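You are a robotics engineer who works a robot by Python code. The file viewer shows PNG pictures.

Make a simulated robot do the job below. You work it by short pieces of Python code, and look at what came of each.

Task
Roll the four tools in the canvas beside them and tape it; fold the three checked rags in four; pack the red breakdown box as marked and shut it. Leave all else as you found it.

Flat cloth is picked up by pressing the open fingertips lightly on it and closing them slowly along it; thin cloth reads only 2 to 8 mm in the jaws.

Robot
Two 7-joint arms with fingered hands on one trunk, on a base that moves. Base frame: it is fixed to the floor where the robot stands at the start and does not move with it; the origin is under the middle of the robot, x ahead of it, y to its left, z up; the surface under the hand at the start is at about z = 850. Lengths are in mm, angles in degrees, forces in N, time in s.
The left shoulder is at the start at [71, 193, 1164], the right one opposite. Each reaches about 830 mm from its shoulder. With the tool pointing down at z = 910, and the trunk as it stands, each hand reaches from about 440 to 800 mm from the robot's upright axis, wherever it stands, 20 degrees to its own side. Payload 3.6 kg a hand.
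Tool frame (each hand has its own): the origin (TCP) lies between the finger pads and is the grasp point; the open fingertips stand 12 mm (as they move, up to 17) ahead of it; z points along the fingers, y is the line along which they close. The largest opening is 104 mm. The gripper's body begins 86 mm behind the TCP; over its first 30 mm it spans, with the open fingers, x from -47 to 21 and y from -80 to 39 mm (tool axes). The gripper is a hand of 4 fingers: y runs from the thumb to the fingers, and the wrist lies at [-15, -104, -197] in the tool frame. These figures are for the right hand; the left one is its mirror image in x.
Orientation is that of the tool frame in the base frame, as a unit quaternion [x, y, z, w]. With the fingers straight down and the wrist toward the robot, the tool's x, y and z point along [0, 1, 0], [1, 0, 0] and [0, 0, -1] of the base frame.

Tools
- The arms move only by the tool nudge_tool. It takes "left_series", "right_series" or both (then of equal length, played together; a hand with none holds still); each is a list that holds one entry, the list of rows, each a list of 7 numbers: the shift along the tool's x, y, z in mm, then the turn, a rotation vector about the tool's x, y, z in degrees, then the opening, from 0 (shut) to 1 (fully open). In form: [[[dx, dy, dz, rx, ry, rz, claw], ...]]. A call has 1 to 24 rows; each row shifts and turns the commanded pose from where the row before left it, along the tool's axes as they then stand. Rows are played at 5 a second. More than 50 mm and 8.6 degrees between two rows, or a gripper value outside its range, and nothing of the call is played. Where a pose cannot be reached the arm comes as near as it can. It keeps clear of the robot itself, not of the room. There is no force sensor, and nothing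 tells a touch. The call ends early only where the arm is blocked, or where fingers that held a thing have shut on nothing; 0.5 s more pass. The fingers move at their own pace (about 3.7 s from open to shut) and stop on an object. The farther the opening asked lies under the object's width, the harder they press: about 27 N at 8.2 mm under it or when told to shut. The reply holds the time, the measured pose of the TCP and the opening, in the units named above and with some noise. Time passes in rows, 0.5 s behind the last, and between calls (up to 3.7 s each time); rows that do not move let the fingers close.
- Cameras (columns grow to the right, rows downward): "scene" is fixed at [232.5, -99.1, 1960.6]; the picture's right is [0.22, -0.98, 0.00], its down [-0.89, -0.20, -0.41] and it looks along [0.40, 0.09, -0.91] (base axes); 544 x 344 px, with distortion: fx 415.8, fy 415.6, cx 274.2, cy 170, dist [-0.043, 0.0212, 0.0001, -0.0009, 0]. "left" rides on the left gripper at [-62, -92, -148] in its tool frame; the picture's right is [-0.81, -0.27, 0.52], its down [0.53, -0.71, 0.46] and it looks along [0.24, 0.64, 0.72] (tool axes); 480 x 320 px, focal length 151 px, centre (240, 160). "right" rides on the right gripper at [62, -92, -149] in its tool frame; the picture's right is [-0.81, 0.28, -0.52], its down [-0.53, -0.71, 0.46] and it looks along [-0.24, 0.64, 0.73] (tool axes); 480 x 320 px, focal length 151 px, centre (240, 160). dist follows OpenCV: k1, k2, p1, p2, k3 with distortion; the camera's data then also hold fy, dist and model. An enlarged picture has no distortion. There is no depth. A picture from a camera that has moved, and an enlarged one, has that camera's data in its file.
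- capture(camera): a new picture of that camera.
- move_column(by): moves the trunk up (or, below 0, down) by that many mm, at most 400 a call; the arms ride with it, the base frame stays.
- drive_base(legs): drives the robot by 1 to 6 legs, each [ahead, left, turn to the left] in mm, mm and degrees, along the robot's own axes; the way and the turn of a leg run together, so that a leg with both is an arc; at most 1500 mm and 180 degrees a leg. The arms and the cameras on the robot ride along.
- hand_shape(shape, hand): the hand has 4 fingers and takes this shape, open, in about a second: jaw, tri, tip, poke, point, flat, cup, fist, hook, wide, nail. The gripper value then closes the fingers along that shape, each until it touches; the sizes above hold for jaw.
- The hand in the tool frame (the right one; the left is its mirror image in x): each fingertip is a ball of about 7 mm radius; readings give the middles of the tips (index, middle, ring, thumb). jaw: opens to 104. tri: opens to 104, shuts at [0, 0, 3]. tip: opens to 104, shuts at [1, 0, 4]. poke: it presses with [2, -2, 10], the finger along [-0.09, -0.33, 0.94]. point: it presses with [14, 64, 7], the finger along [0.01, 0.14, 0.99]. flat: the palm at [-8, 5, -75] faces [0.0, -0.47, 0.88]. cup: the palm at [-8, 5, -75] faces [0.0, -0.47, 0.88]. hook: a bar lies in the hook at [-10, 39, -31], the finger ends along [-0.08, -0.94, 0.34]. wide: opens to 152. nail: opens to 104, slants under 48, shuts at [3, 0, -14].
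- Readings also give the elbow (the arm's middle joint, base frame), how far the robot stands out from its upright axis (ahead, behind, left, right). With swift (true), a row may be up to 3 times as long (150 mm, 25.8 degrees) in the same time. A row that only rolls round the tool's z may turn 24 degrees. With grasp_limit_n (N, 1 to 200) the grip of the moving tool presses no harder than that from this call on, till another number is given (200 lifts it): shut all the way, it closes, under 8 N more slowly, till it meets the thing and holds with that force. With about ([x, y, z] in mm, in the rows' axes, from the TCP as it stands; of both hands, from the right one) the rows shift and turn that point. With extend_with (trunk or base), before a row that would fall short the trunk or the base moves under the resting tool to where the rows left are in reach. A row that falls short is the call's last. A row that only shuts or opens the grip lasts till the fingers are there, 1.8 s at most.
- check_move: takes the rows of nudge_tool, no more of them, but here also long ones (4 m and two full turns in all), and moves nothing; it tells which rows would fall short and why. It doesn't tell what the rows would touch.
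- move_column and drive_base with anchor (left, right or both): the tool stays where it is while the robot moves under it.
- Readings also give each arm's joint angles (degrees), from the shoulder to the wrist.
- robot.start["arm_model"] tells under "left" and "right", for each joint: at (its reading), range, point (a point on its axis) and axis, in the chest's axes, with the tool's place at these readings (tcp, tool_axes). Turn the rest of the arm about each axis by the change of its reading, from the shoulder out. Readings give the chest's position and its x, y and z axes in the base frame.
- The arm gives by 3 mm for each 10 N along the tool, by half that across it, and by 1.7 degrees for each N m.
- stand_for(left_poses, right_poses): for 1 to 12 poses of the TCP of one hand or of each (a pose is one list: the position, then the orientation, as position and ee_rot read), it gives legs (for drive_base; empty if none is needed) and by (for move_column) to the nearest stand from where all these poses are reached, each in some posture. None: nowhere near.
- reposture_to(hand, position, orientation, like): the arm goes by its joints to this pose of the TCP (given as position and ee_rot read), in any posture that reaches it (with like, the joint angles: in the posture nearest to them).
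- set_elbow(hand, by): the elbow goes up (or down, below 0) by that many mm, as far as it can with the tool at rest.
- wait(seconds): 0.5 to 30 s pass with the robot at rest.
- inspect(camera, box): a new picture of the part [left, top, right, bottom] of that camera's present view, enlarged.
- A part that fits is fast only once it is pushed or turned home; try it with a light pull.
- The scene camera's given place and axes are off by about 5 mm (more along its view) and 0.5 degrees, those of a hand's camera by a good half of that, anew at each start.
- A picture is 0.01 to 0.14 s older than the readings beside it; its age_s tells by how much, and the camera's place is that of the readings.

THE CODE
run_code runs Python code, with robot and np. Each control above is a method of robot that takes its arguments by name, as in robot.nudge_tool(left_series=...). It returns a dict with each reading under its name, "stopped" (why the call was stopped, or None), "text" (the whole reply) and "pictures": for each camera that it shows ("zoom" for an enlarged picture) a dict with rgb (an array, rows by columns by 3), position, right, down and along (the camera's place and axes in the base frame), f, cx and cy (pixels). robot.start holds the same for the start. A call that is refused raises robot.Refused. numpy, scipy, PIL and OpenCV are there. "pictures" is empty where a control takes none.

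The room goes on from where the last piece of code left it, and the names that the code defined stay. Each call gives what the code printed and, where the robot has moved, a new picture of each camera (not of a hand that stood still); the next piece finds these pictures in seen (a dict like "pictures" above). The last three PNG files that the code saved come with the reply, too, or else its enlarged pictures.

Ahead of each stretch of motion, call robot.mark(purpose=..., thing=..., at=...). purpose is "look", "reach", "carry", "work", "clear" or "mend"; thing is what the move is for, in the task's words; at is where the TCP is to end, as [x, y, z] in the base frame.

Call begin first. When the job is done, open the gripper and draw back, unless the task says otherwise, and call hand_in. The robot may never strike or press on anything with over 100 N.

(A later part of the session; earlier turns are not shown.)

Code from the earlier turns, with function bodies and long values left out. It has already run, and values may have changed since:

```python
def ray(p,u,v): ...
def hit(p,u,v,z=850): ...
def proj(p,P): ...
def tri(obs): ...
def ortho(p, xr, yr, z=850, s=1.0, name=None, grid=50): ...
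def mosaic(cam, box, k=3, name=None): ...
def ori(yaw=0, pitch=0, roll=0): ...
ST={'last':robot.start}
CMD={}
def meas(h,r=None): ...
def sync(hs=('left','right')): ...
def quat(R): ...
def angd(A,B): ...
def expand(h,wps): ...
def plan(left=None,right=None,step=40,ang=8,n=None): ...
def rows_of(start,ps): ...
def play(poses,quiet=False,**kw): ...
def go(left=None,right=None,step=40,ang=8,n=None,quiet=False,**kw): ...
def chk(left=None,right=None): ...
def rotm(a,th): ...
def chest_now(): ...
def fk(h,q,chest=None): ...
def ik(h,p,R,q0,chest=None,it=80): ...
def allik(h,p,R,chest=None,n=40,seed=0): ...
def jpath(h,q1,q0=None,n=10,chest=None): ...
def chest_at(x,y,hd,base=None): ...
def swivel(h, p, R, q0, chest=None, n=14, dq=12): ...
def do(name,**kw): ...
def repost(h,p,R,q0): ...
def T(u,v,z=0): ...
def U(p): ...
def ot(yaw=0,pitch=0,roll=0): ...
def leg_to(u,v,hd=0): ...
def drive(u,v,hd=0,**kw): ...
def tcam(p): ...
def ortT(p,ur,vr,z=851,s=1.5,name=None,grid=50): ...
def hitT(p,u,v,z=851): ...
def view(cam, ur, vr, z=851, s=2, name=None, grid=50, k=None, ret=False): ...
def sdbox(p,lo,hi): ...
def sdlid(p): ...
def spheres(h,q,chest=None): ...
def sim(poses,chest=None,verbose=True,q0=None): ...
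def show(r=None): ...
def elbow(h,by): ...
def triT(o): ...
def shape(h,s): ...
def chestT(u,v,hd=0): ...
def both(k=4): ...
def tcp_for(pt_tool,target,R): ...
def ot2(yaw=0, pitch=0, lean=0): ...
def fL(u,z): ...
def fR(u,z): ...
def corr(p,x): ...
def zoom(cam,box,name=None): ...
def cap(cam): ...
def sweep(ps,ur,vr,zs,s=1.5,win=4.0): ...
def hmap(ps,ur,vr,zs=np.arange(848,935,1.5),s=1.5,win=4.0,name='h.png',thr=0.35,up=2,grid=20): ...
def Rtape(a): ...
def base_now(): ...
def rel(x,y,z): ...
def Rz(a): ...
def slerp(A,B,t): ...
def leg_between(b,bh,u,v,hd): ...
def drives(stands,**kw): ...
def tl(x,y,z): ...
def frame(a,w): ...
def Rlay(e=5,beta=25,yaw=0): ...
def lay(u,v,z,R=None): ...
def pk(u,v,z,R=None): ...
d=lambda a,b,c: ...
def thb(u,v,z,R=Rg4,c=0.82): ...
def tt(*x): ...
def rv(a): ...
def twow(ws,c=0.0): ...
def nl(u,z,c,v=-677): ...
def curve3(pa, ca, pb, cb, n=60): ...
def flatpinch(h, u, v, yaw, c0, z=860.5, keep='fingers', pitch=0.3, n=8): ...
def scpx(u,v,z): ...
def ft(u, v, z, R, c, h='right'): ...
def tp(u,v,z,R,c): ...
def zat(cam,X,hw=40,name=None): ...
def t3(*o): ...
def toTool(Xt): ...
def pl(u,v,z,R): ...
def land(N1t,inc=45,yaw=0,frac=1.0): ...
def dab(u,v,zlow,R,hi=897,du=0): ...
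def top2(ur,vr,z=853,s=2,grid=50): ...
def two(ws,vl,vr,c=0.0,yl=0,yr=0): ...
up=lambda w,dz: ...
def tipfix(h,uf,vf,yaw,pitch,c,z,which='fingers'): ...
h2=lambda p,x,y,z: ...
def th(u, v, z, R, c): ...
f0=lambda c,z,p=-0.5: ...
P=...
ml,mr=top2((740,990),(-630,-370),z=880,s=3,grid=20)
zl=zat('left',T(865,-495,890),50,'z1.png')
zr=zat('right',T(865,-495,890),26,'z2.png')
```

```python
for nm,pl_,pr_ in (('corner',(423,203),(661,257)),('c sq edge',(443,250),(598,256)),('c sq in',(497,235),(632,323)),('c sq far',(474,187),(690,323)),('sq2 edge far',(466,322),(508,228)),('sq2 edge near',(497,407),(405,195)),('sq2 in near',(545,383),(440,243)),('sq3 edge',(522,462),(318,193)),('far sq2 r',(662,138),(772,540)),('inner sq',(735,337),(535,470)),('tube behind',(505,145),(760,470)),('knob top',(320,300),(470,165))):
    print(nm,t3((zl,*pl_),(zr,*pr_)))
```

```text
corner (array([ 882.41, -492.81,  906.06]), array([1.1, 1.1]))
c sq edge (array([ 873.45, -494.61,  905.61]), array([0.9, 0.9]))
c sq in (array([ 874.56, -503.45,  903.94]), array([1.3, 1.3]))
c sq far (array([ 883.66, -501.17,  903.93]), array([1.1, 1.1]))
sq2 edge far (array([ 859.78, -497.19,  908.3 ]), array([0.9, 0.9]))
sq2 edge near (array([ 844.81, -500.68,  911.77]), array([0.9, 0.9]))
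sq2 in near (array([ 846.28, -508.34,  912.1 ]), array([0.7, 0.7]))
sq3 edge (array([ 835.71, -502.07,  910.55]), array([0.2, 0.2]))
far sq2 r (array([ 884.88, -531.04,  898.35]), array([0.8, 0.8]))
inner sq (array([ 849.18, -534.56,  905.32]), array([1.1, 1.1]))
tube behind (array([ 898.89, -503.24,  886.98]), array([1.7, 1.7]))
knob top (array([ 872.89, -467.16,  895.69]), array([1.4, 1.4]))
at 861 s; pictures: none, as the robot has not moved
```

```python
R=ot(0,-22)
Wb=[ft(899,-507,930,R,0.4,'left'),ft(899,-507,895,R,0.4,'left'),ft(882,-507,896,R,0.4,'left'),ft(882,-507,897,R,0.0,'left')]
print([U(w[0]).round(0) for w in Wb])
P=plan(left=Wb,step=[25,10,6,6],n=[1,1,1,6]);sim(P)
for yw in (10,20):
    R=ot(yw,-22);P_=plan(left=[ft(899,-505,930,R,0.4,'left'),ft(899,-505,895,R,0.4,'left'),ft(882,-507,897,R,0.0,'left')]);sim(P_)
```

```text
[array([ 875., -509.,  944.]), array([ 875., -509.,  909.]), array([ 858., -509.,  910.]), array([ 877., -509.,  903.])]
left rows 17 fail 2 {'box': (145, 'forearm', 16), 'lid': (37, 'forearm', 0), 'table': (69, 'palm', 16)} q [ 114.35   16.88 -122.61    4.    129.94  -68.69  -14.88] elb [ 537.95 -593.68 1130.88]
arm-arm 161 16
left rows 5 fail 2 {'box': (143, 'forearm', 4), 'lid': (39, 'forearm', 0), 'table': (68, 'palm', 4)} q [115.19  26.01 -99.29  24.    97.28 -67.42   8.17] elb [ 526.31 -549.85 1147.03]
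arm-arm 155 4
left rows 5 fail 2 {'box': (145, 'forearm', 4), 'lid': (42, 'forearm', 0), 'table': (68, 'palm', 4)} q [ 115.45   25.54 -100.32   24.     95.28  -67.93   19.31] elb [ 527.23 -552.16 1147.75]
arm-arm 152 3
at 861 s; pictures: none, as the robot has not moved
```

```python
for (bu,bv,hd) in ((200,-853,0),(200,-800,0),(195,-780,0),(190,-800,-8)):
  for pit in (-22,-14):
    R=ot(5,pit);P_=plan(left=[ft(899,-507,930,R,0.4,'left'),ft(899,-507,895,R,0.4,'left'),ft(882,-507,896,R,0.4,'left'),ft(882,-507,897,R,0.0,'left')])
    print((bu,bv,hd,pit),end=' ');sim(P_,chest=chestT(bu,bv,hd))
```

```text
(200, -853, 0, -22) left rows 7 fail 6 {'box': (136, 'forearm', 0), 'lid': (25, 'forearm', 1), 'table': (75, 'palm', 6)} q [113.34  20.96 -82.76  11.15  85.1  -71.54  -5.27] elb [ 573.9  -575.94 1145.16]
arm-arm 168 4
(200, -853, 0, -14) left rows 6 fail None {'box': (121, 'forearm', 4), 'lid': (27, 'forearm', 1), 'table': (79, 'palm', 5)} q [111.02  38.69 -84.62  47.02  79.67 -64.45  14.52] elb [ 532.79 -488.22 1137.11]
arm-arm 164 3
(200, -800, 0, -22) left rows 7 fail None {'box': (124, 'forearm', 5), 'lid': (12, 'forearm', 1), 'table': (75, 'palm', 6)} q [112.57  26.78 -84.83  33.62  81.89 -72.55  12.19] elb [ 563.39 -492.89 1141.12]
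arm-arm 117 6
(200, -800, 0, -14) left rows 6 fail None {'box': (111, 'forearm', 4), 'lid': (15, 'forearm', 1), 'table': (79, 'palm', 5)} q [111.32  36.89 -85.86  54.09  76.28 -65.56  24.28] elb [ 538.15 -443.54 1137.24]
arm-arm 114 3
(195, -780, 0, -22) left rows 7 fail None {'box': (121, 'forearm', 5), 'lid': (9, 'forearm', 1), 'table': (74, 'palm', 6)} q [112.67  24.11 -84.82  32.19  81.37 -72.63  13.49] elb [ 563.47 -486.61 1141.14]
arm-arm 98 6
(195, -780, 0, -14) left rows 6 fail None {'box': (109, 'forearm', 4), 'lid': (12, 'forearm', 1), 'table': (79, 'palm', 5)} q [111.47  34.45 -86.02  53.36  75.52 -65.89  26.13] elb [ 539.95 -435.07 1137.05]
arm-arm 94 3
(190, -800, -8, -22) left rows 7 fail None {'box': (122, 'forearm', 5), 'lid': (11, 'forearm', 1), 'table': (75, 'palm', 6)} q [111.94  41.16 -85.3   43.91  82.15 -72.55  16.3 ] elb [ 564.73 -473.12 1141.81]
arm-arm 205 4
(190, -800, -8, -14) left rows 6 fail None {'box': (112, 'forearm', 4), 'lid': (13, 'forearm', 1), 'table': (79, 'palm', 5)} q [110.78  49.46 -86.11  60.45  76.65 -65.2   26.38] elb [ 540.29 -434.67 1140.05]
arm-arm 201 3
at 861 s; pictures: none, as the robot has not moved
```

```python
for (bu,bv,hd) in ((200,-853,0),(200,-820,0),(161,-853,0)):
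  for pit in (-22,-16):
    R=ot2(5,pit,15);P_=plan(left=[ft(899,-507,930,R,0.4,'left'),ft(899,-507,895,R,0.4,'left'),ft(882,-507,896,R,0.4,'left'),ft(882,-507,897,R,0.0,'left')])
    print((bu,bv,hd,pit),end=' ');sim(P_,chest=chestT(bu,bv,hd))
```

```text
(200, -853, 0, -22) left rows 7 fail None {'box': (139, 'forearm', 0), 'lid': (35, 'forearm', 0), 'table': (75, 'palm', 6)} q [113.63  24.81 -89.56  29.37  74.17 -72.4    4.9 ] elb [ 567.46 -556.11 1143.75]
arm-arm 126 4
(200, -853, 0, -16) left rows 7 fail None {'box': (137, 'forearm', 0), 'lid': (37, 'forearm', 0), 'table': (78, 'palm', 6)} q [113.26  33.81 -90.39  47.7   69.42 -68.95  16.53] elb [ 547.28 -511.18 1143.2 ]
arm-arm 124 4
(200, -820, 0, -22) left rows 7 fail None {'box': (135, 'forearm', 0), 'lid': (27, 'forearm', 0), 'table': (75, 'palm', 6)} q [113.82  24.46 -90.32  35.21  73.01 -73.94  11.17] elb [ 568.14 -524.9  1144.33]
arm-arm 94 4
(200, -820, 0, -16) left rows 7 fail None {'box': (132, 'forearm', 5), 'lid': (29, 'forearm', 0), 'table': (78, 'palm', 6)} q [113.56  32.03 -91.07  50.82  68.25 -70.52  21.49] elb [ 551.88 -486.81 1143.9 ]
arm-arm 92 4
(161, -853, 0, -22) left rows 7 fail 2 {'box': (148, 'forearm', 0), 'lid': (46, 'forearm', 0), 'table': (68, 'palm', 6)} q [ 113.79   12.09 -109.06    4.     98.97  -67.62   -8.13] elb [ 543.24 -622.09 1133.68]
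arm-arm 118 5
(161, -853, 0, -16) left rows 7 fail 3 {'box': (145, 'forearm', 0), 'lid': (47, 'forearm', 0), 'table': (77, 'palm', 6)} q [113.21  12.85 -89.     5.44  77.26 -62.83  -5.89] elb [ 543.57 -619.53 1140.55]
arm-arm 123 4
at 861 s; pictures: none, as the robot has not moved
```

```python
robot.mark(purpose='reach',thing='blue checked rag',at=T(877,-507,903).tolist())
drive(199,-853,0)
R=ot2(5,-19,15)
P=plan(left=[ft(899,-507,928,R,0.4,'left'),ft(899,-507,896,R,0.4,'left')],step=[20,10]);sim(P)
```

```text
leg [37.98  0.27  0.  ]
left uv [ 889.65 -479.83  964.6 ] err [0. 0. 0.] 0.0 w 37.6 q [115  49 -85  64  66 -60  36] elb [ 498.13 -444.49 1157.  ]
right uv [ 827.91 -789.07  957.3 ] err [0. 0. 0.] 0.0 w 37.4 q [111  14 -81  73  69 -60  20] elb [  579.78 -1095.01  1134.  ]
t 862.6 base [ 200.84 -857.47] 0.2 chest [ 255.71 -853.74 1176.5 ] stopped None
base uv [ 200.84 -857.47    0.  ] 0.20000000000000107
left rows 8 fail None {'box': (143, 'forearm', 0), 'lid': (34, 'forearm', 0), 'table': (82, 'palm', 7)} q [114.11  31.04 -89.98  42.35  71.55 -71.77  12.53] elb [ 554.36 -524.76 1146.41]
arm-arm 126 7
at 863 s; pictures: scene, right, left
```

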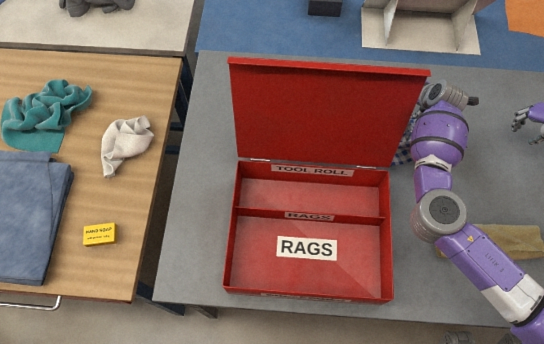

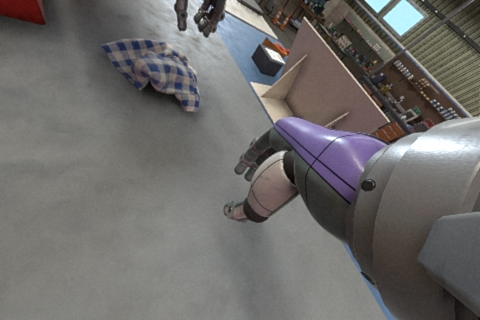

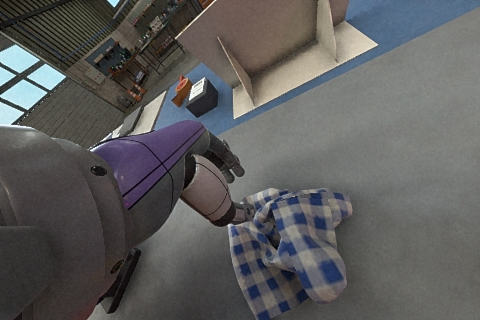

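```python
play(P)
zl=zat('left',T(880,-507,900),45,'z1.png');zr=zat('right',T(880,-507,900),26,'z2.png')
```

```text
left uv [ 872.71 -512.97  908.3 ] err [-1.29 -0.45  0.66] 0.4 w 42.2 q [113  31 -88  43  70 -72  13] elb [ 551.94 -523.42 1144.  ]
right uv [ 826.91 -789.02  958.2 ] err [-1.    0.05  0.9 ] 0.1 w 37.4 q [111  14 -81  73  69 -60  20] elb [  579.78 -1095.01  1134.  ]
t 864.6 base [ 200.93 -857.49] 0.2 chest [ 254.4  -853.74 1176.6 ] stopped None
at 865 s; pictures: scene, left, z1.png, z2.png
```

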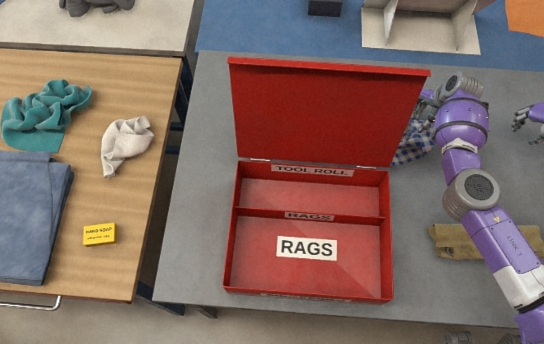

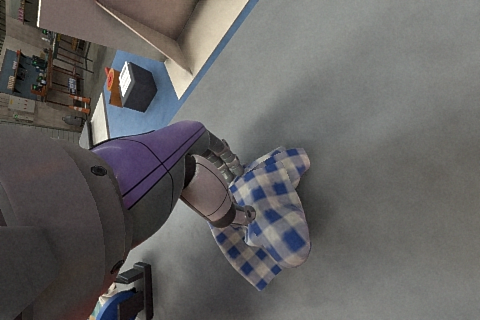

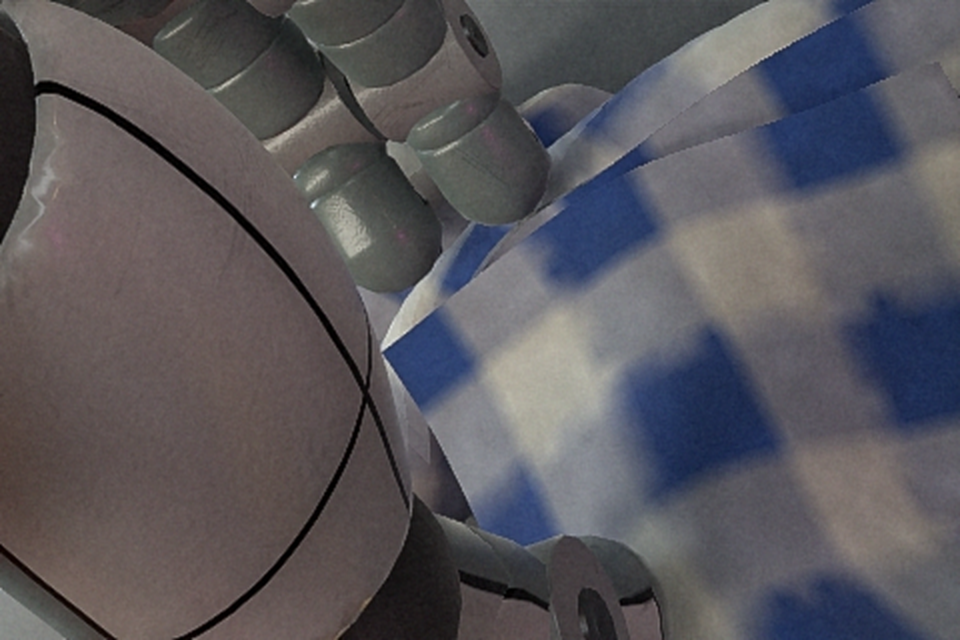

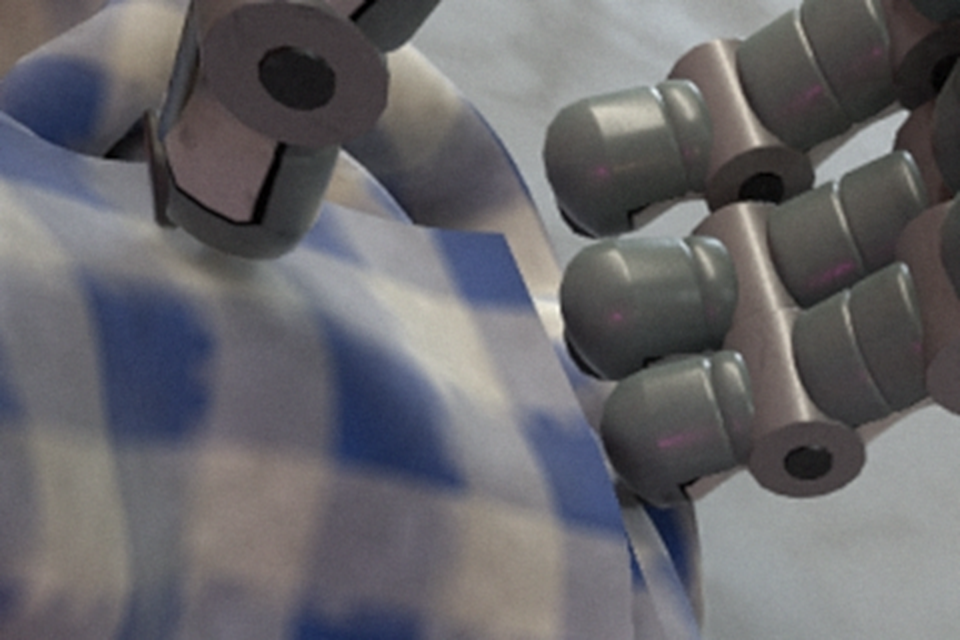

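```python
P=plan(left=[ft(893,-506,897.5,R,0.4,'left'),ft(881,-506,898,R,0.4,'left')],step=5);play(P)
zl=zat('left',T(875,-507,900),45,'z1.png');zr=zat('right',T(875,-507,900),26,'z2.png')
```

```text
left uv [ 854.91 -511.59  910.7 ] err [-1.08 -0.07  1.06] 0.5 w 42.2 q [113  37 -88  53  69 -74  18] elb [ 537.73 -497.   1145.  ]
right uv [ 826.8  -789.11  958.3 ] err [-1.12 -0.03  1.  ] 0.1 w 37.4 q [111  14 -81  73  69 -60  20] elb [  579.78 -1095.01  1134.  ]
t 866.0 base [ 200.93 -857.49] 0.2 chest [ 254.28 -853.82 1176.6 ] stopped None
at 866 s; pictures: scene, left, z1.png, z2.png
```

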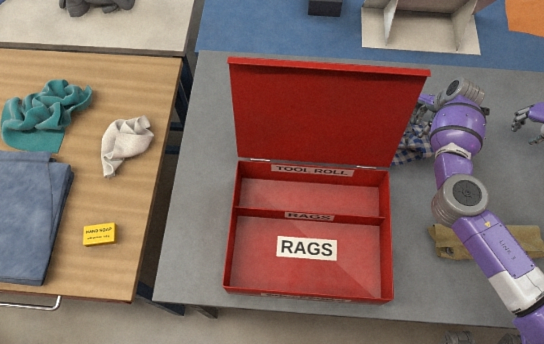

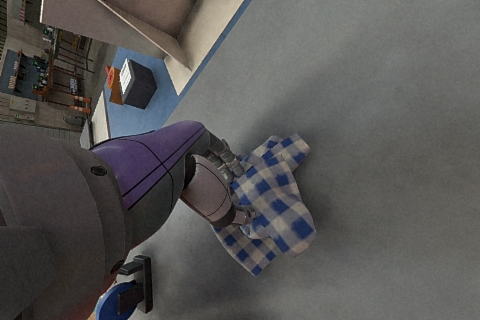

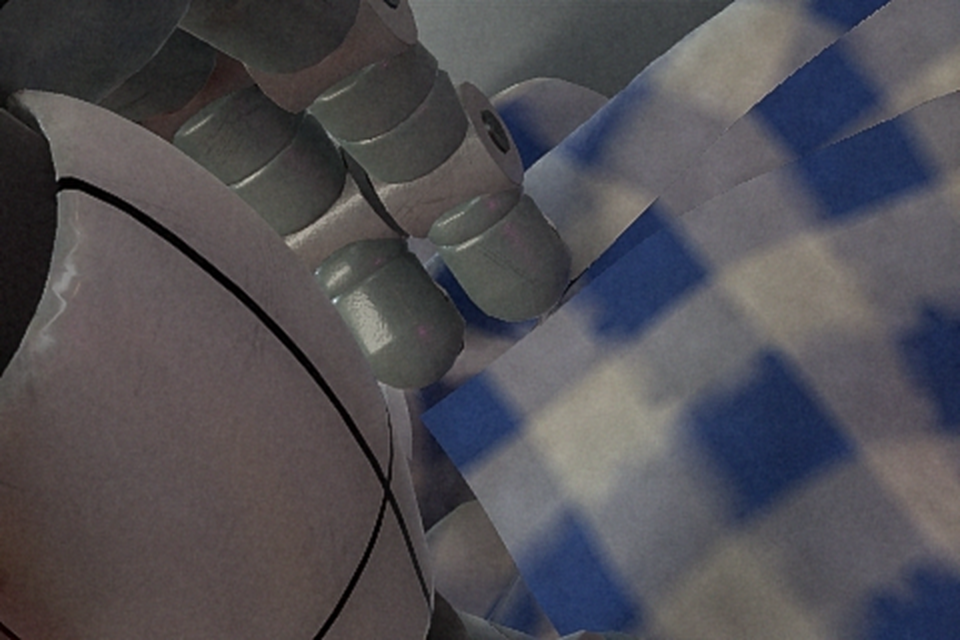

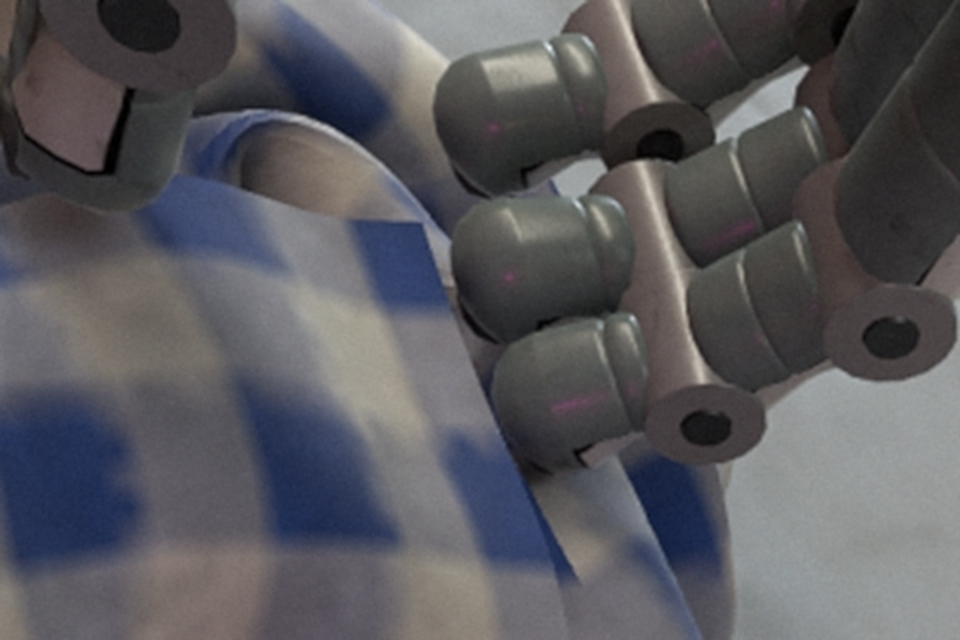

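```python
R1_=ot2(5,-24,15)
P=plan(left=[ft(883,-507,895.5,R1_,0.17,'left')],n=[6]);sim(P);play(P,grasp_limit_n=18)
zl=zat('left',T(872,-507,900),45,'z1.png');zr=zat('right',T(872,-507,900),26,'z2.png')
```

```text
left rows 6 fail None {'box': (147, 'forearm', 0), 'lid': (74, 'forearm', 0), 'table': (76, 'palm', 5)} q [113.36  23.52 -86.97  26.79  72.74 -74.81   2.77] elb [ 568.12 -562.85 1143.49]
arm-arm 127 4
left uv [ 868.85 -512.38  905.7 ] err [-1.13 -0.91  1.26] 0.4 w 15.1 q [113  24 -86  29  72 -75   4] elb [ 565.94 -557.9  1144.  ]
right uv [ 826.81 -789.01  958.3 ] err [-1.1   0.07  1.  ] 0.1 w 37.4 q [111  14 -81  73  69 -60  20] elb [  579.78 -1095.01  1134.  ]
t 867.7 base [ 200.93 -857.49] 0.2 chest [ 254.28 -853.82 1176.6 ] stopped None
at 868 s; pictures: scene, left, z1.png, z2.png
```

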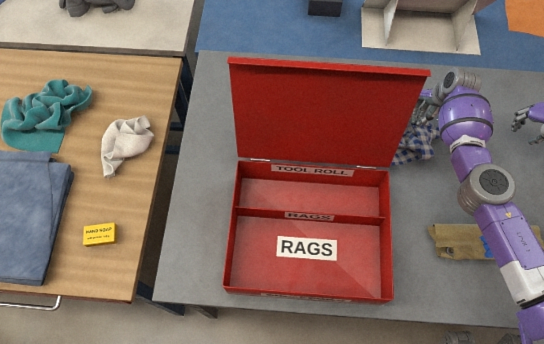

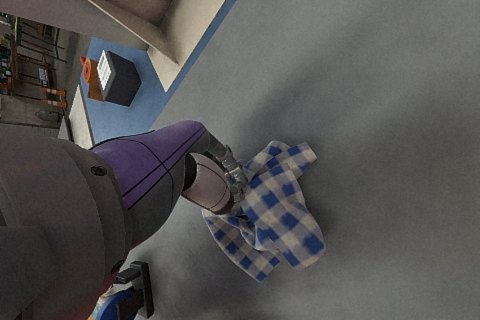

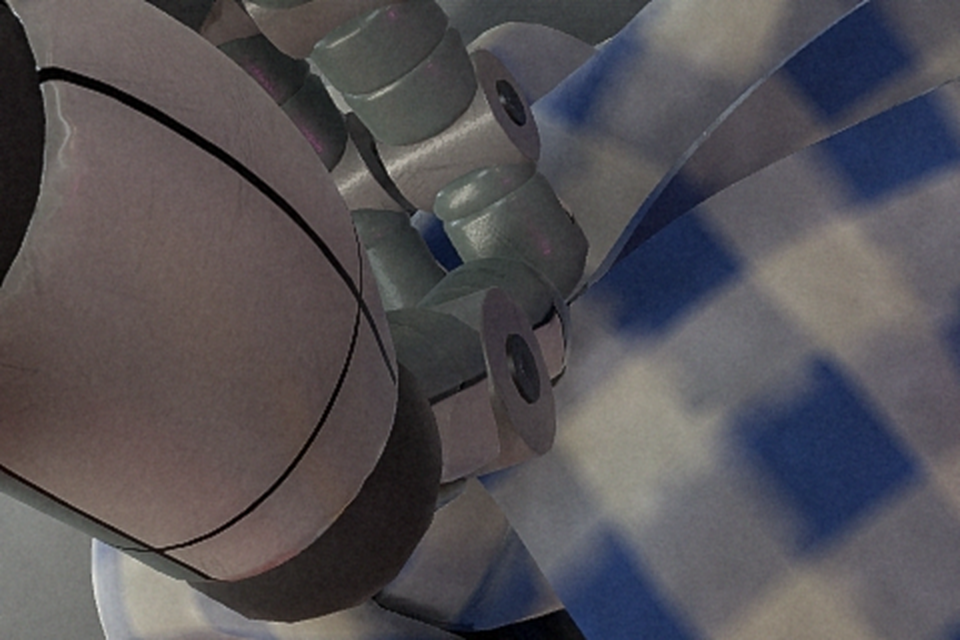

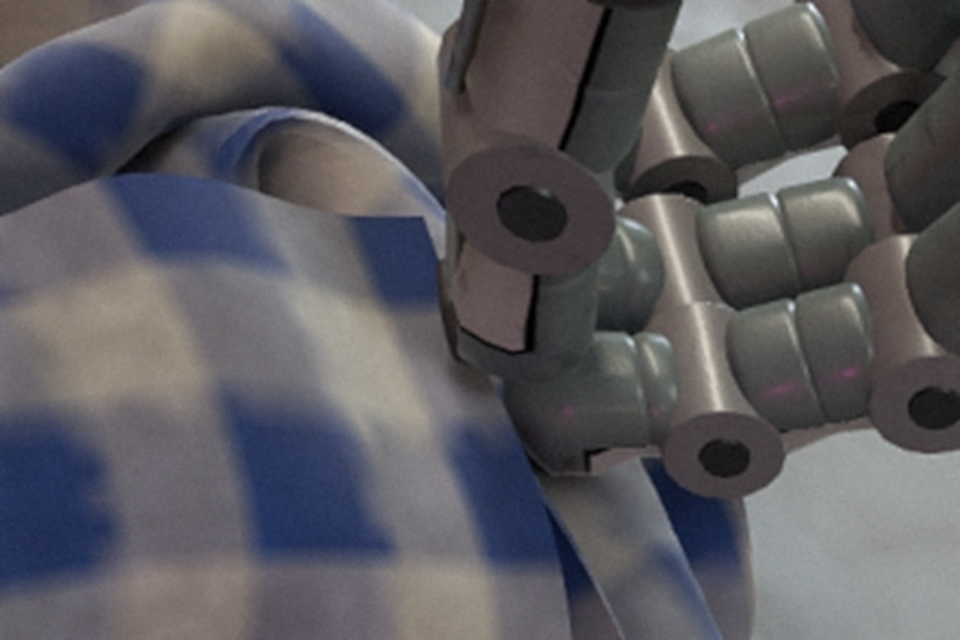

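```python
for nm,pl_,pr_ in (('c sq edge',(478,478),(355,217)),('sq2 edge far',(536,556),(262,195)),('far sq2 r',(690,213),(565,560)),('far sq2 in',(742,272),(488,555)),('inner sq far r',(828,355),(395,545)),('inner sq near r',(920,478),(255,548))):
    print(nm,t3((zl,*pl_),(zr,*pr_)))
r=ST['last'];p,Rm=meas('left');print([U(p+Rm@np.array(t)).round(1) for t in r['left_fingertips']])
```

```text
c sq edge (array([ 857.21, -501.03,  908.69]), array([0.1, 0.1]))
sq2 edge far (array([ 846.39, -504.07,  910.53]), array([0.5, 0.5]))
far sq2 r (array([ 870.59, -536.02,  897.75]), array([0.5, 0.5]))
far sq2 in (array([ 861.67, -537.47,  897.8 ]), array([0.1, 0.1]))
inner sq far r (array([ 849.21, -542.42,  901.13]), array([0.1, 0.1]))
inner sq near r (array([ 834.47, -543.54,  899.46]), array([0.2, 0.2]))
[array([ 877.9, -517.8,  899.5]), array([ 877.4, -500.2,  902.5]), array([ 879.7, -485.6,  907.1]), array([ 870.2, -514.3,  908.1])]
at 868 s; pictures: none, as the robot has not moved
```

```python
print(r['left_fingertips'],r['left_gripper_width'],CMD['left'][2])
print(U(p),Rm.round(2))
```

```text
[[-6.5, 10.4, 0.6], [11.3, 10.0, 2.0], [26.6, 11.4, 0.1], [-1.3, 0.1, -3.1]] 15.1 0.17
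[ 868.85 -512.38  905.7 ] [[-0.13  0.89 -0.44]
 [ 0.96  0.21  0.15]
 [ 0.23 -0.4  -0.88]]
at 868 s; pictures: none, as the robot has not moved
```

```python
Ra=ot2(5,-24,15);Rb=ot2(5,-4,15)
P=plan(left=[ft(882,-508,897,Ra,0.27,'left'),ft(882,-508,897,Ra,0.27,'left'),ft(882,-508,896,Rb,0.27,'left')],n=[1,3,4]);sim(P);play(P)
r=ST['last'];p,Rm=meas('left');print(r['left_fingertips'],[U(p+Rm@np.array(t)).round(1) for t in r['left_fingertips']])
zl=zat('left',T(865,-510,900),45,'z1.png');zr=zat('right',T(865,-510,900),26,'z2.png')
```

```text
left rows 8 fail None {'box': (117, 'forearm', 7), 'lid': (69, 'forearm', 7), 'table': (79, 'palm', 0)} q [110.7   46.28 -89.88  72.82  55.43 -63.39  35.37] elb [ 505.85 -455.44 1136.25]
arm-arm 125 5
left uv [ 860.97 -513.01  901.5 ] err [-0.6   0.11  1.31] 0.3 w 27.9 q [112  47 -92  74  56 -63  36] elb [ 504.85 -453.59 1140.  ]
right uv [ 826.88 -789.22  958.2 ] err [-1.03 -0.15  0.9 ] 0.1 w 37.4 q [111  14 -81  73  69 -60  20] elb [  579.78 -1095.01  1134.  ]
t 869.8 base [ 200.93 -857.49] 0.2 chest [ 254.46 -853.95 1176.2 ] stopped None
[[-6.3, 20.9, 4.4], [10.6, 20.9, 4.1], [26.9, 21.5, 0.1], [-0.3, -22.1, 2.7]] [array([ 881.8, -516.1,  894.3]), array([ 880.6, -499.9,  898.9]), array([ 880.4, -485.1,  906.9]), array([ 838.8, -514.6,  900.2])]
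at 870 s; pictures: scene, left, z1.png, z2.png
```

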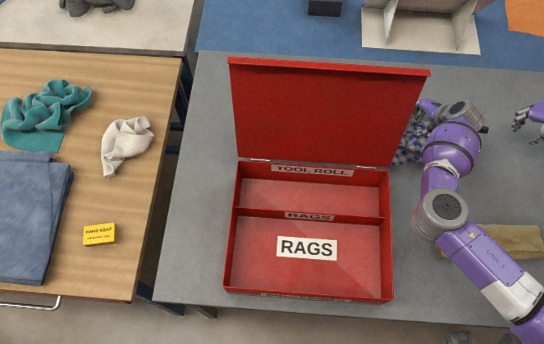

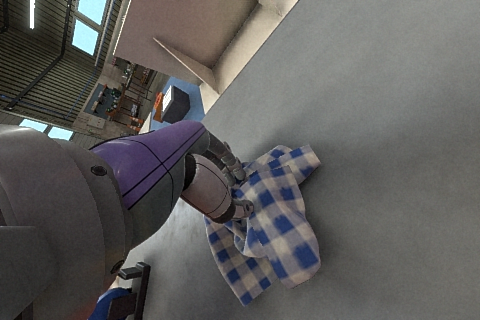

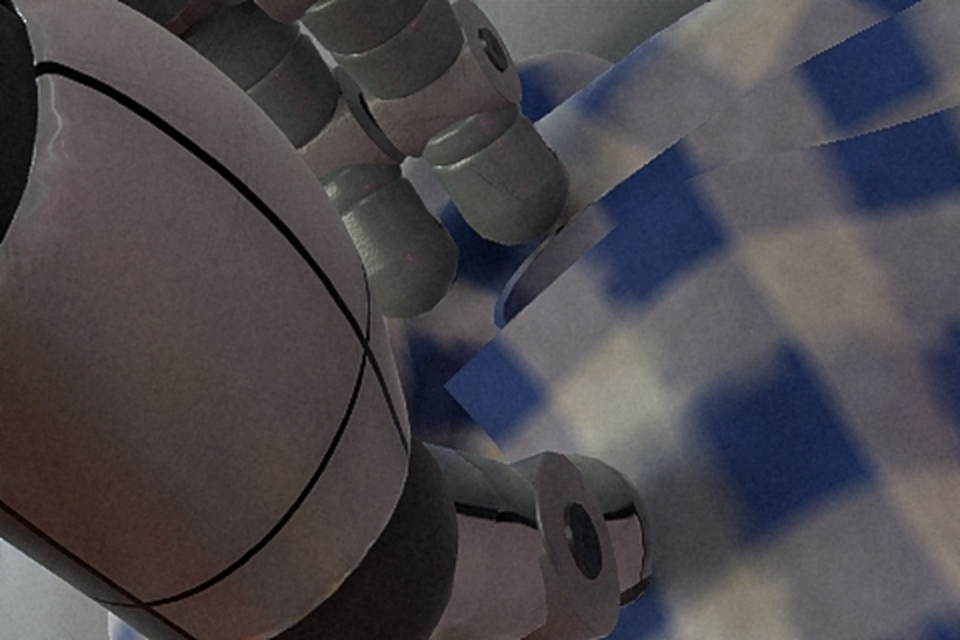

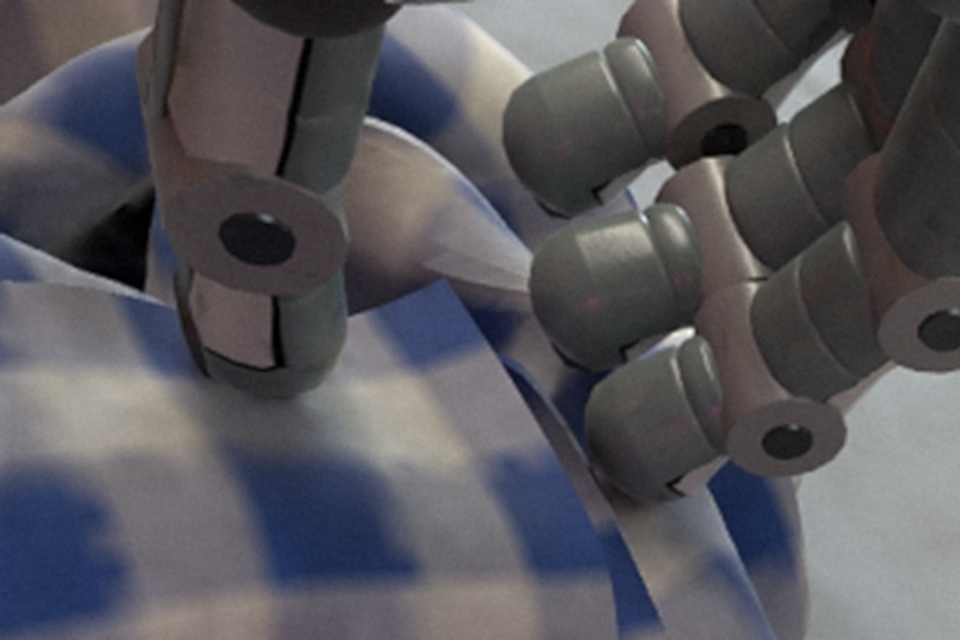

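```python
Rb=ot2(5,-6,15)
P=plan(left=[ft(880,-511,884,Rb,0.27,'left'),ft(876,-511,884,Rb,0.0,'left'),ft(876,-511,884,Rb,0.0,'left')],n=[2,6,2]);sim(P);play(P,grasp_limit_n=18)
r=ST['last'];print(r['left_fingertips'])
zl=zat('left',T(865,-510,890),45,'z1.png');zr=zat('right',T(865,-510,890),26,'z2.png')
```

```text
left rows 10 fail None {'box': (118, 'forearm', 2), 'lid': (70, 'forearm', 0), 'table': (69, 'palm', 9)} q [110.97  42.96 -91.78  66.79  58.47 -62.02  32.68] elb [ 517.47 -469.59 1134.39]
arm-arm 123 7
left uv [ 868.85 -515.72  888.3 ] err [-0.79 -0.83  0.85] 0.3 w 7.1 q [111  43 -91  68  58 -62  33] elb [ 515.86 -468.41 1134.  ]
right uv [ 826.8  -789.11  958.2 ] err [-1.12 -0.03  0.9 ] 0.1 w 37.4 q [111  14 -81  73  69 -60  20] elb [  579.78 -1095.01  1134.  ]
t 872.3 base [ 200.93 -857.49] 0.2 chest [ 254.38 -853.84 1176.2 ] stopped None
[[-5.8, 11.1, 3.2], [11.0, 7.1, 2.0], [27.3, 5.5, 0.2], [-1.3, -3.2, -0.1]]
at 872 s; pictures: scene, left, z1.png, z2.png
```

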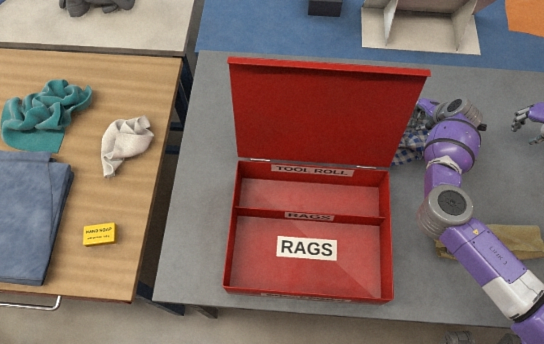

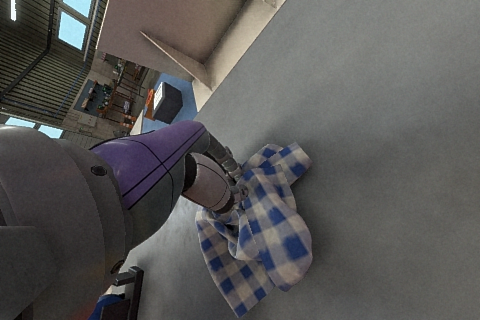

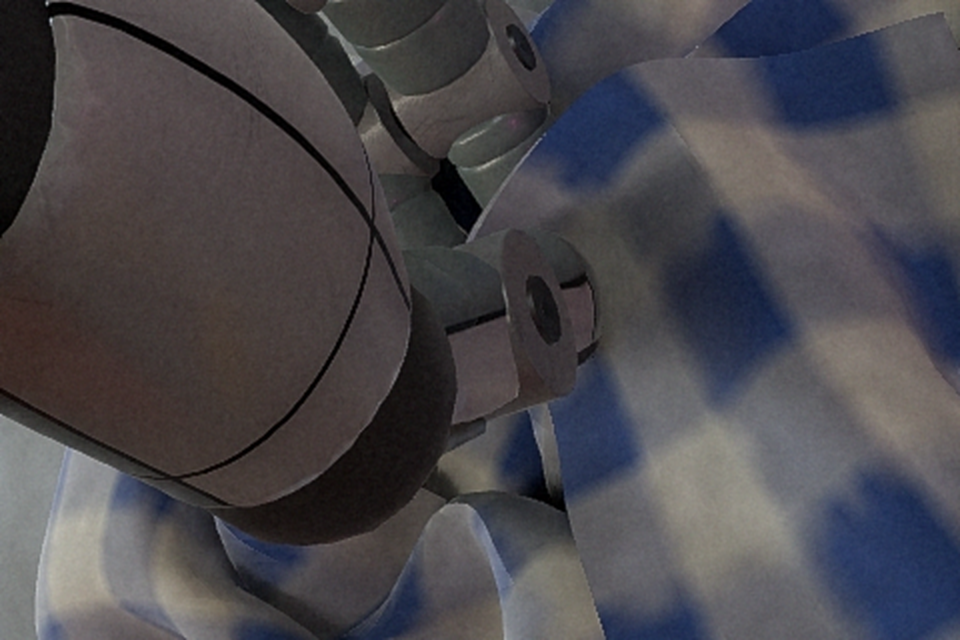

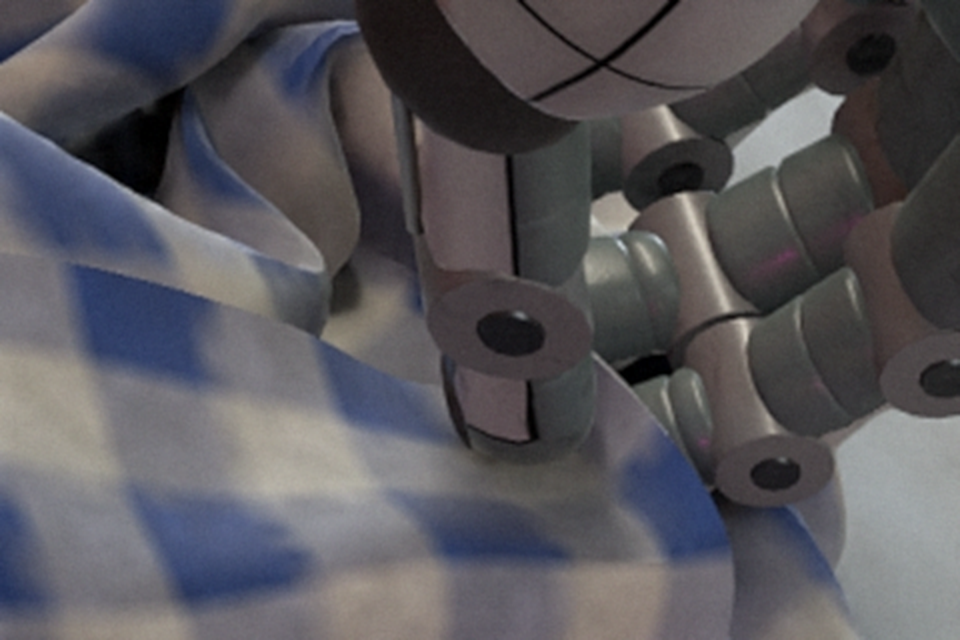

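```python
robot.mark(purpose='work',thing='blue checked rag',at=T(850,-570,990).tolist())
P=plan(left=[(T(868,-520,912),ot2(5,-4,12),0),(T(850,-570,990),ot2(0,3,5),0)],right=[(T(815,-850,955),ot(40,0),0.35),(T(790,-980,950),ot(40,0),0.35)],step=[14,22]);sim(P);play(P)
a=mosaic('left',[180,120,380,320],4,'z1.png');b=mosaic('right',[60,0,260,150],5,'z2.png')
```

```text
left rows 12 fail None {'box': (120, 'forearm', 0), 'lid': (67, 'forearm', 4), 'table': (74, 'palm', 0)} q [117.02  52.68 -85.41  88.05  60.76 -64.14  39.42] elb [ 483.52 -430.36 1164.5 ]
right rows 12 fail None {'box': (402, 'palm', 0), 'lid': (391, 'palm', 0), 'table': (132, 'palm', 11)} q [106.94  46.39 -77.56  95.36  77.   -58.26   9.29] elb [  505.26 -1252.24  1126.64]
arm-arm 135 0
left uv [ 848.7  -570.73  990.5 ] err [-1.3  -0.73  0.5 ] 0.2 w 5.2 q [117  53 -86  88  61 -64  40] elb [ 483.12 -430.08 1165.  ]
right uv [ 788.88 -980.29  951.4 ] err [-1.12 -0.29  1.4 ] 0.1 w 37.4 q [106  46 -77  96  77 -59   9] elb [  504.38 -1252.5   1125.  ]
t 875.2 base [ 200.93 -857.49] 0.2 chest [ 254.46 -853.95 1176.  ] stopped None
at 876 s; pictures: scene, right, left, z1.png, z2.png
```

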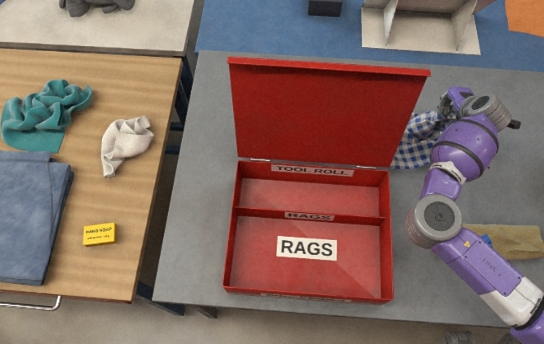

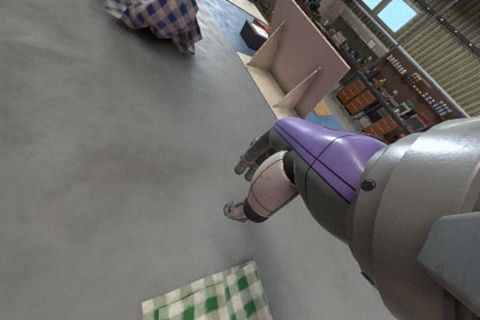

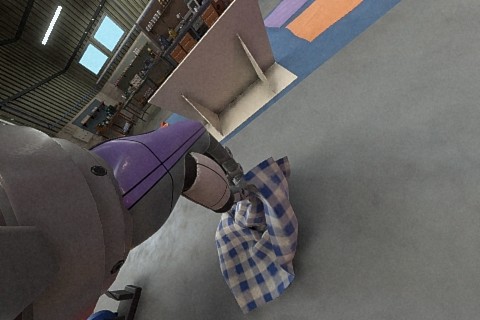

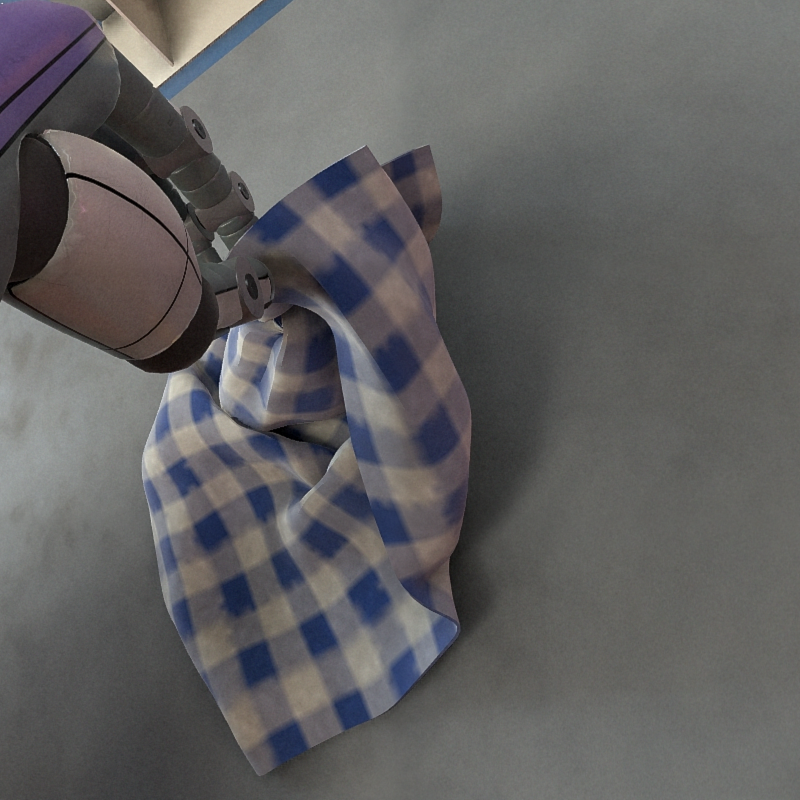

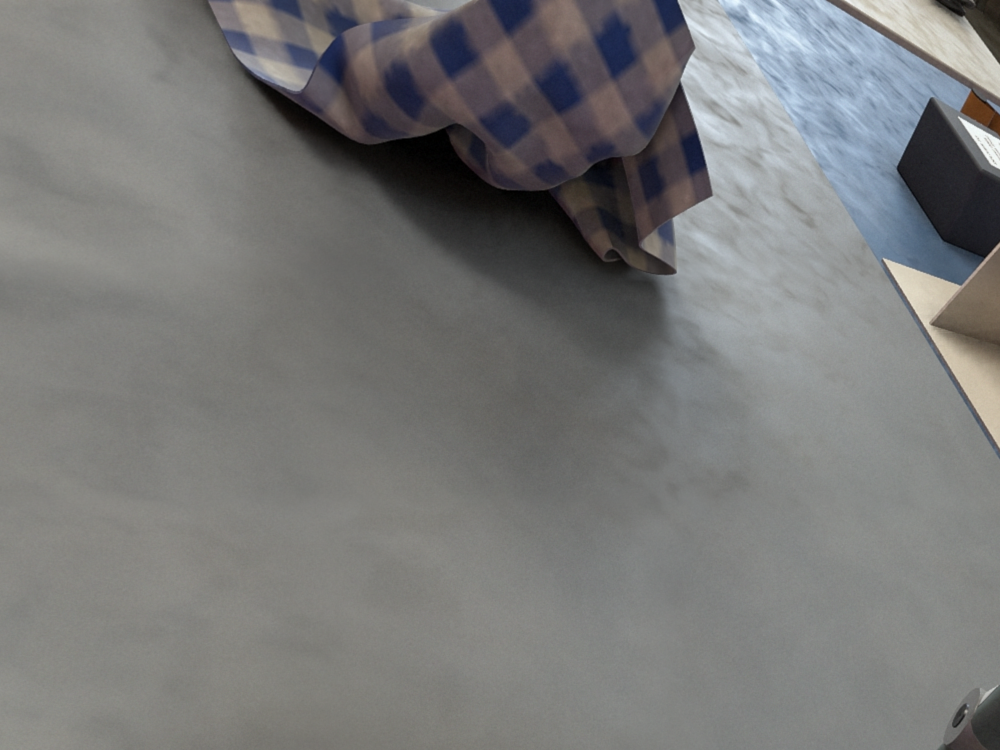

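```python
P=plan(left=[(T(835,-660,1090),ot2(0,8,0),0),(T(815,-770,1180),ot2(0,15,0),0)],step=25);sim(P);play(P)
a=mosaic('left',[180,130,400,320],4,'z1.png');b=mosaic('right',[0,0,300,200],3.5,'z2.png');sc=mosaic('scene',[440,60,544,220],6,'c.png')
```

```text
left rows 12 fail None {'box': (149, 'elbow', 0), 'lid': (100, 'forearm', 0), 'table': (190, 'palm', 0)} q [134.34  33.43 -78.84  97.77  59.42 -84.6   62.75] elb [ 535.25 -512.83 1248.45]
arm-arm 210 11
left uv [ 813.41 -770.6  1181.3 ] err [-1.59 -0.6   1.3 ] 0.3 w 5.0 q [135  34 -80  98  60 -84  64] elb [ 534.35 -512.67 1252.  ]
right uv [ 788.84 -979.88  950.8 ] err [-1.16  0.12  0.8 ] 0.2 w 37.4 q [106  46 -77  96  77 -59   9] elb [  504.38 -1252.5   1125.  ]
t 878.5 base [ 200.93 -857.49] 0.2 chest [ 254.37 -853.94 1176.3 ] stopped None
at 883 s; pictures: scene, left, z1.png, z2.png, c.png
```

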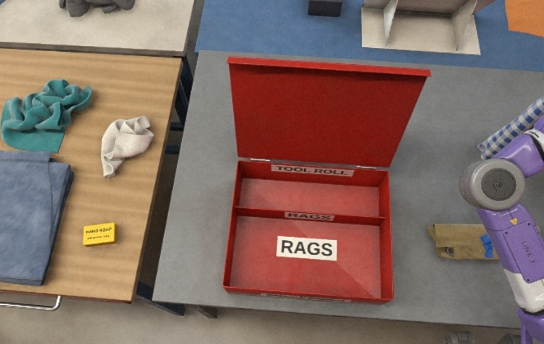

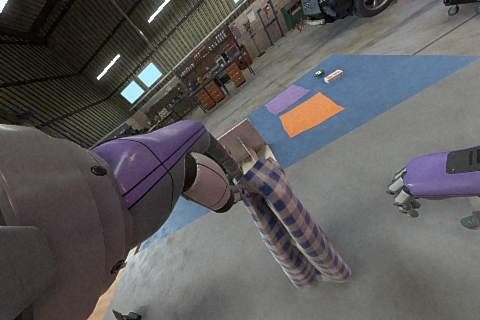

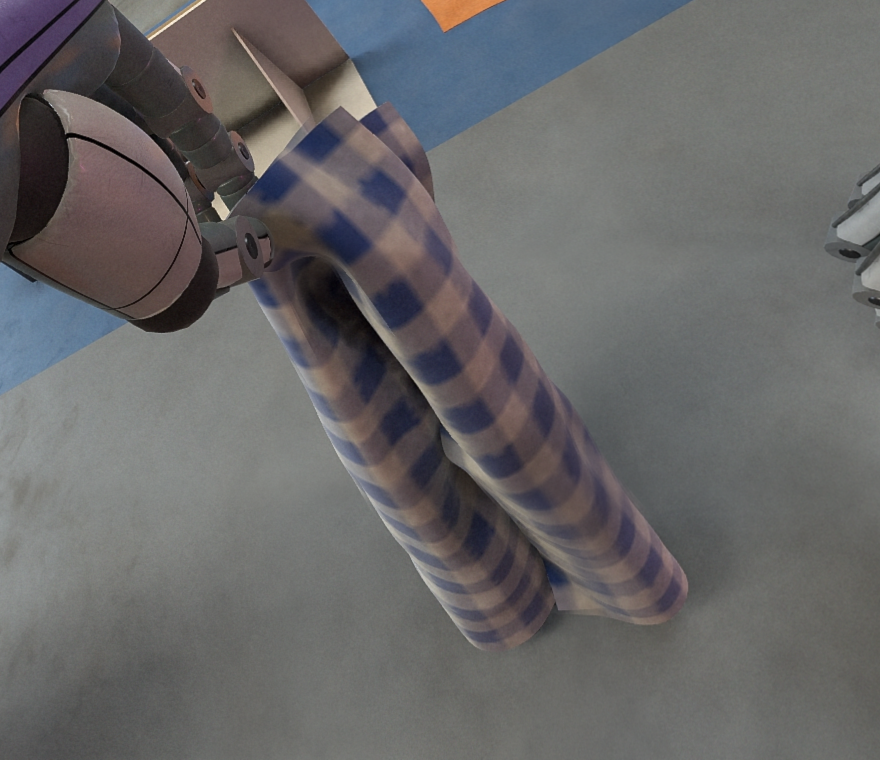

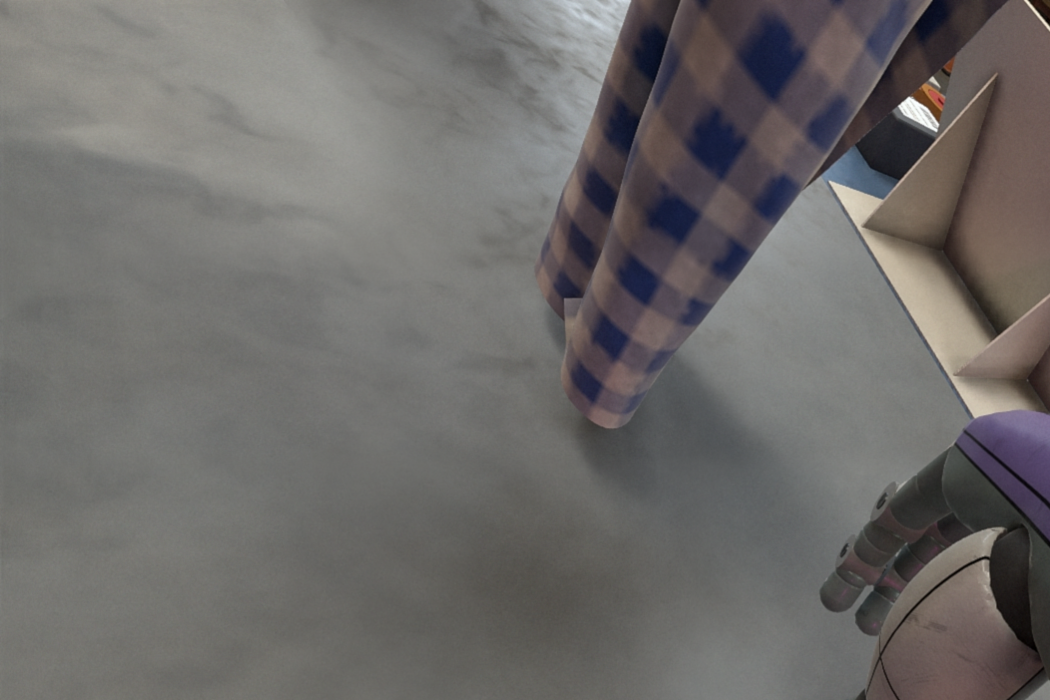

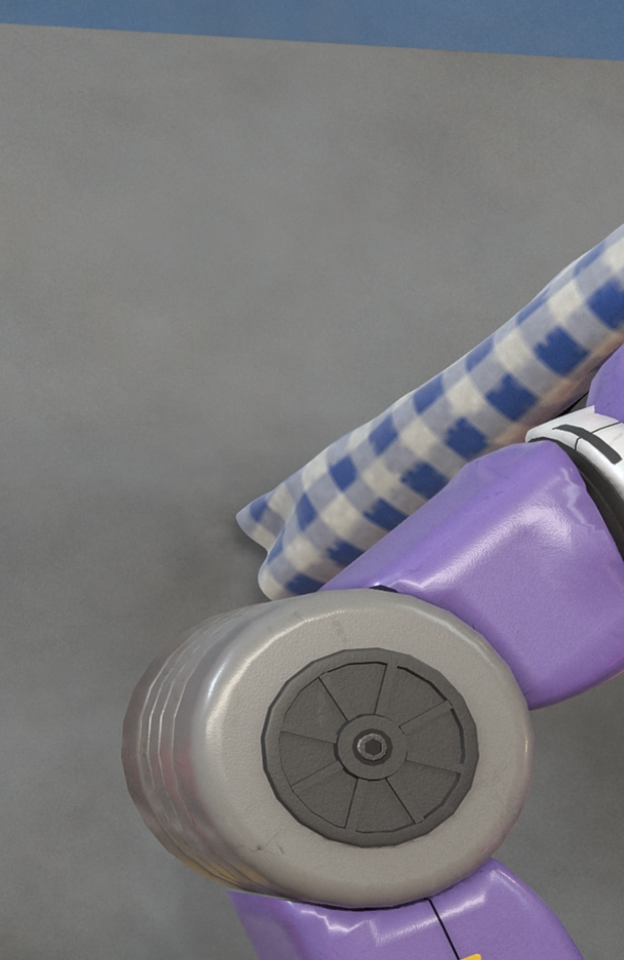

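```python
robot.mark(purpose='work',thing='blue checked rag',at=T(815,-770,1190).tolist())
P=plan(left=[(T(815,-770,1190),ot2(-75,5,0),0)],right=[(T(770,-985,985),ot(45,22),0.35)],step=25,ang=7);sim(P)
```

```text
left rows 11 fail None {'box': (225, 'elbow', 5), 'lid': (147, 'forearm', 8), 'table': (296, 'elbow', 6)} q [130.21  23.6  -65.58  50.89 109.61 -88.68 -40.42] elb [ 559.04 -560.23 1240.17]
right rows 11 fail None {'box': (564, 'palm', 0), 'lid': (557, 'palm', 0), 'table': (136, 'palm', 0)} q [ 97.51  60.83 -70.9  109.24  78.51 -35.08   2.71] elb [  441.   -1305.2   1113.36]
arm-arm 228 0
at 883 s; pictures: none, as the robot has not moved
```

```python
play(P)
a=mosaic('left',[180,100,400,320],4,'z1.png');b=mosaic('right',[0,0,300,260],3.5,'z2.png');sc=mosaic('scene',[440,60,544,220],6,'c.png')
```

```text
left uv [ 812.68 -770.08 1191.  ] err [-2.32 -0.08  1.  ] 0.1 w 4.8 q [129  24 -63  52 108 -90 -40] elb [ 559.56 -559.97 1237.  ]
right uv [ 768.71 -984.62  986.5 ] err [-1.29  0.38  1.5 ] 0.1 w 37.4 q [ 97  61 -70 110  78 -35   3] elb [  439.74 -1305.43  1113.  ]
t 885.5 base [ 200.95 -857.39] 0.2 chest [ 254.21 -853.61 1177.3 ] stopped None
at 888 s; pictures: scene, right, left, z1.png, z2.png, c.png
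```

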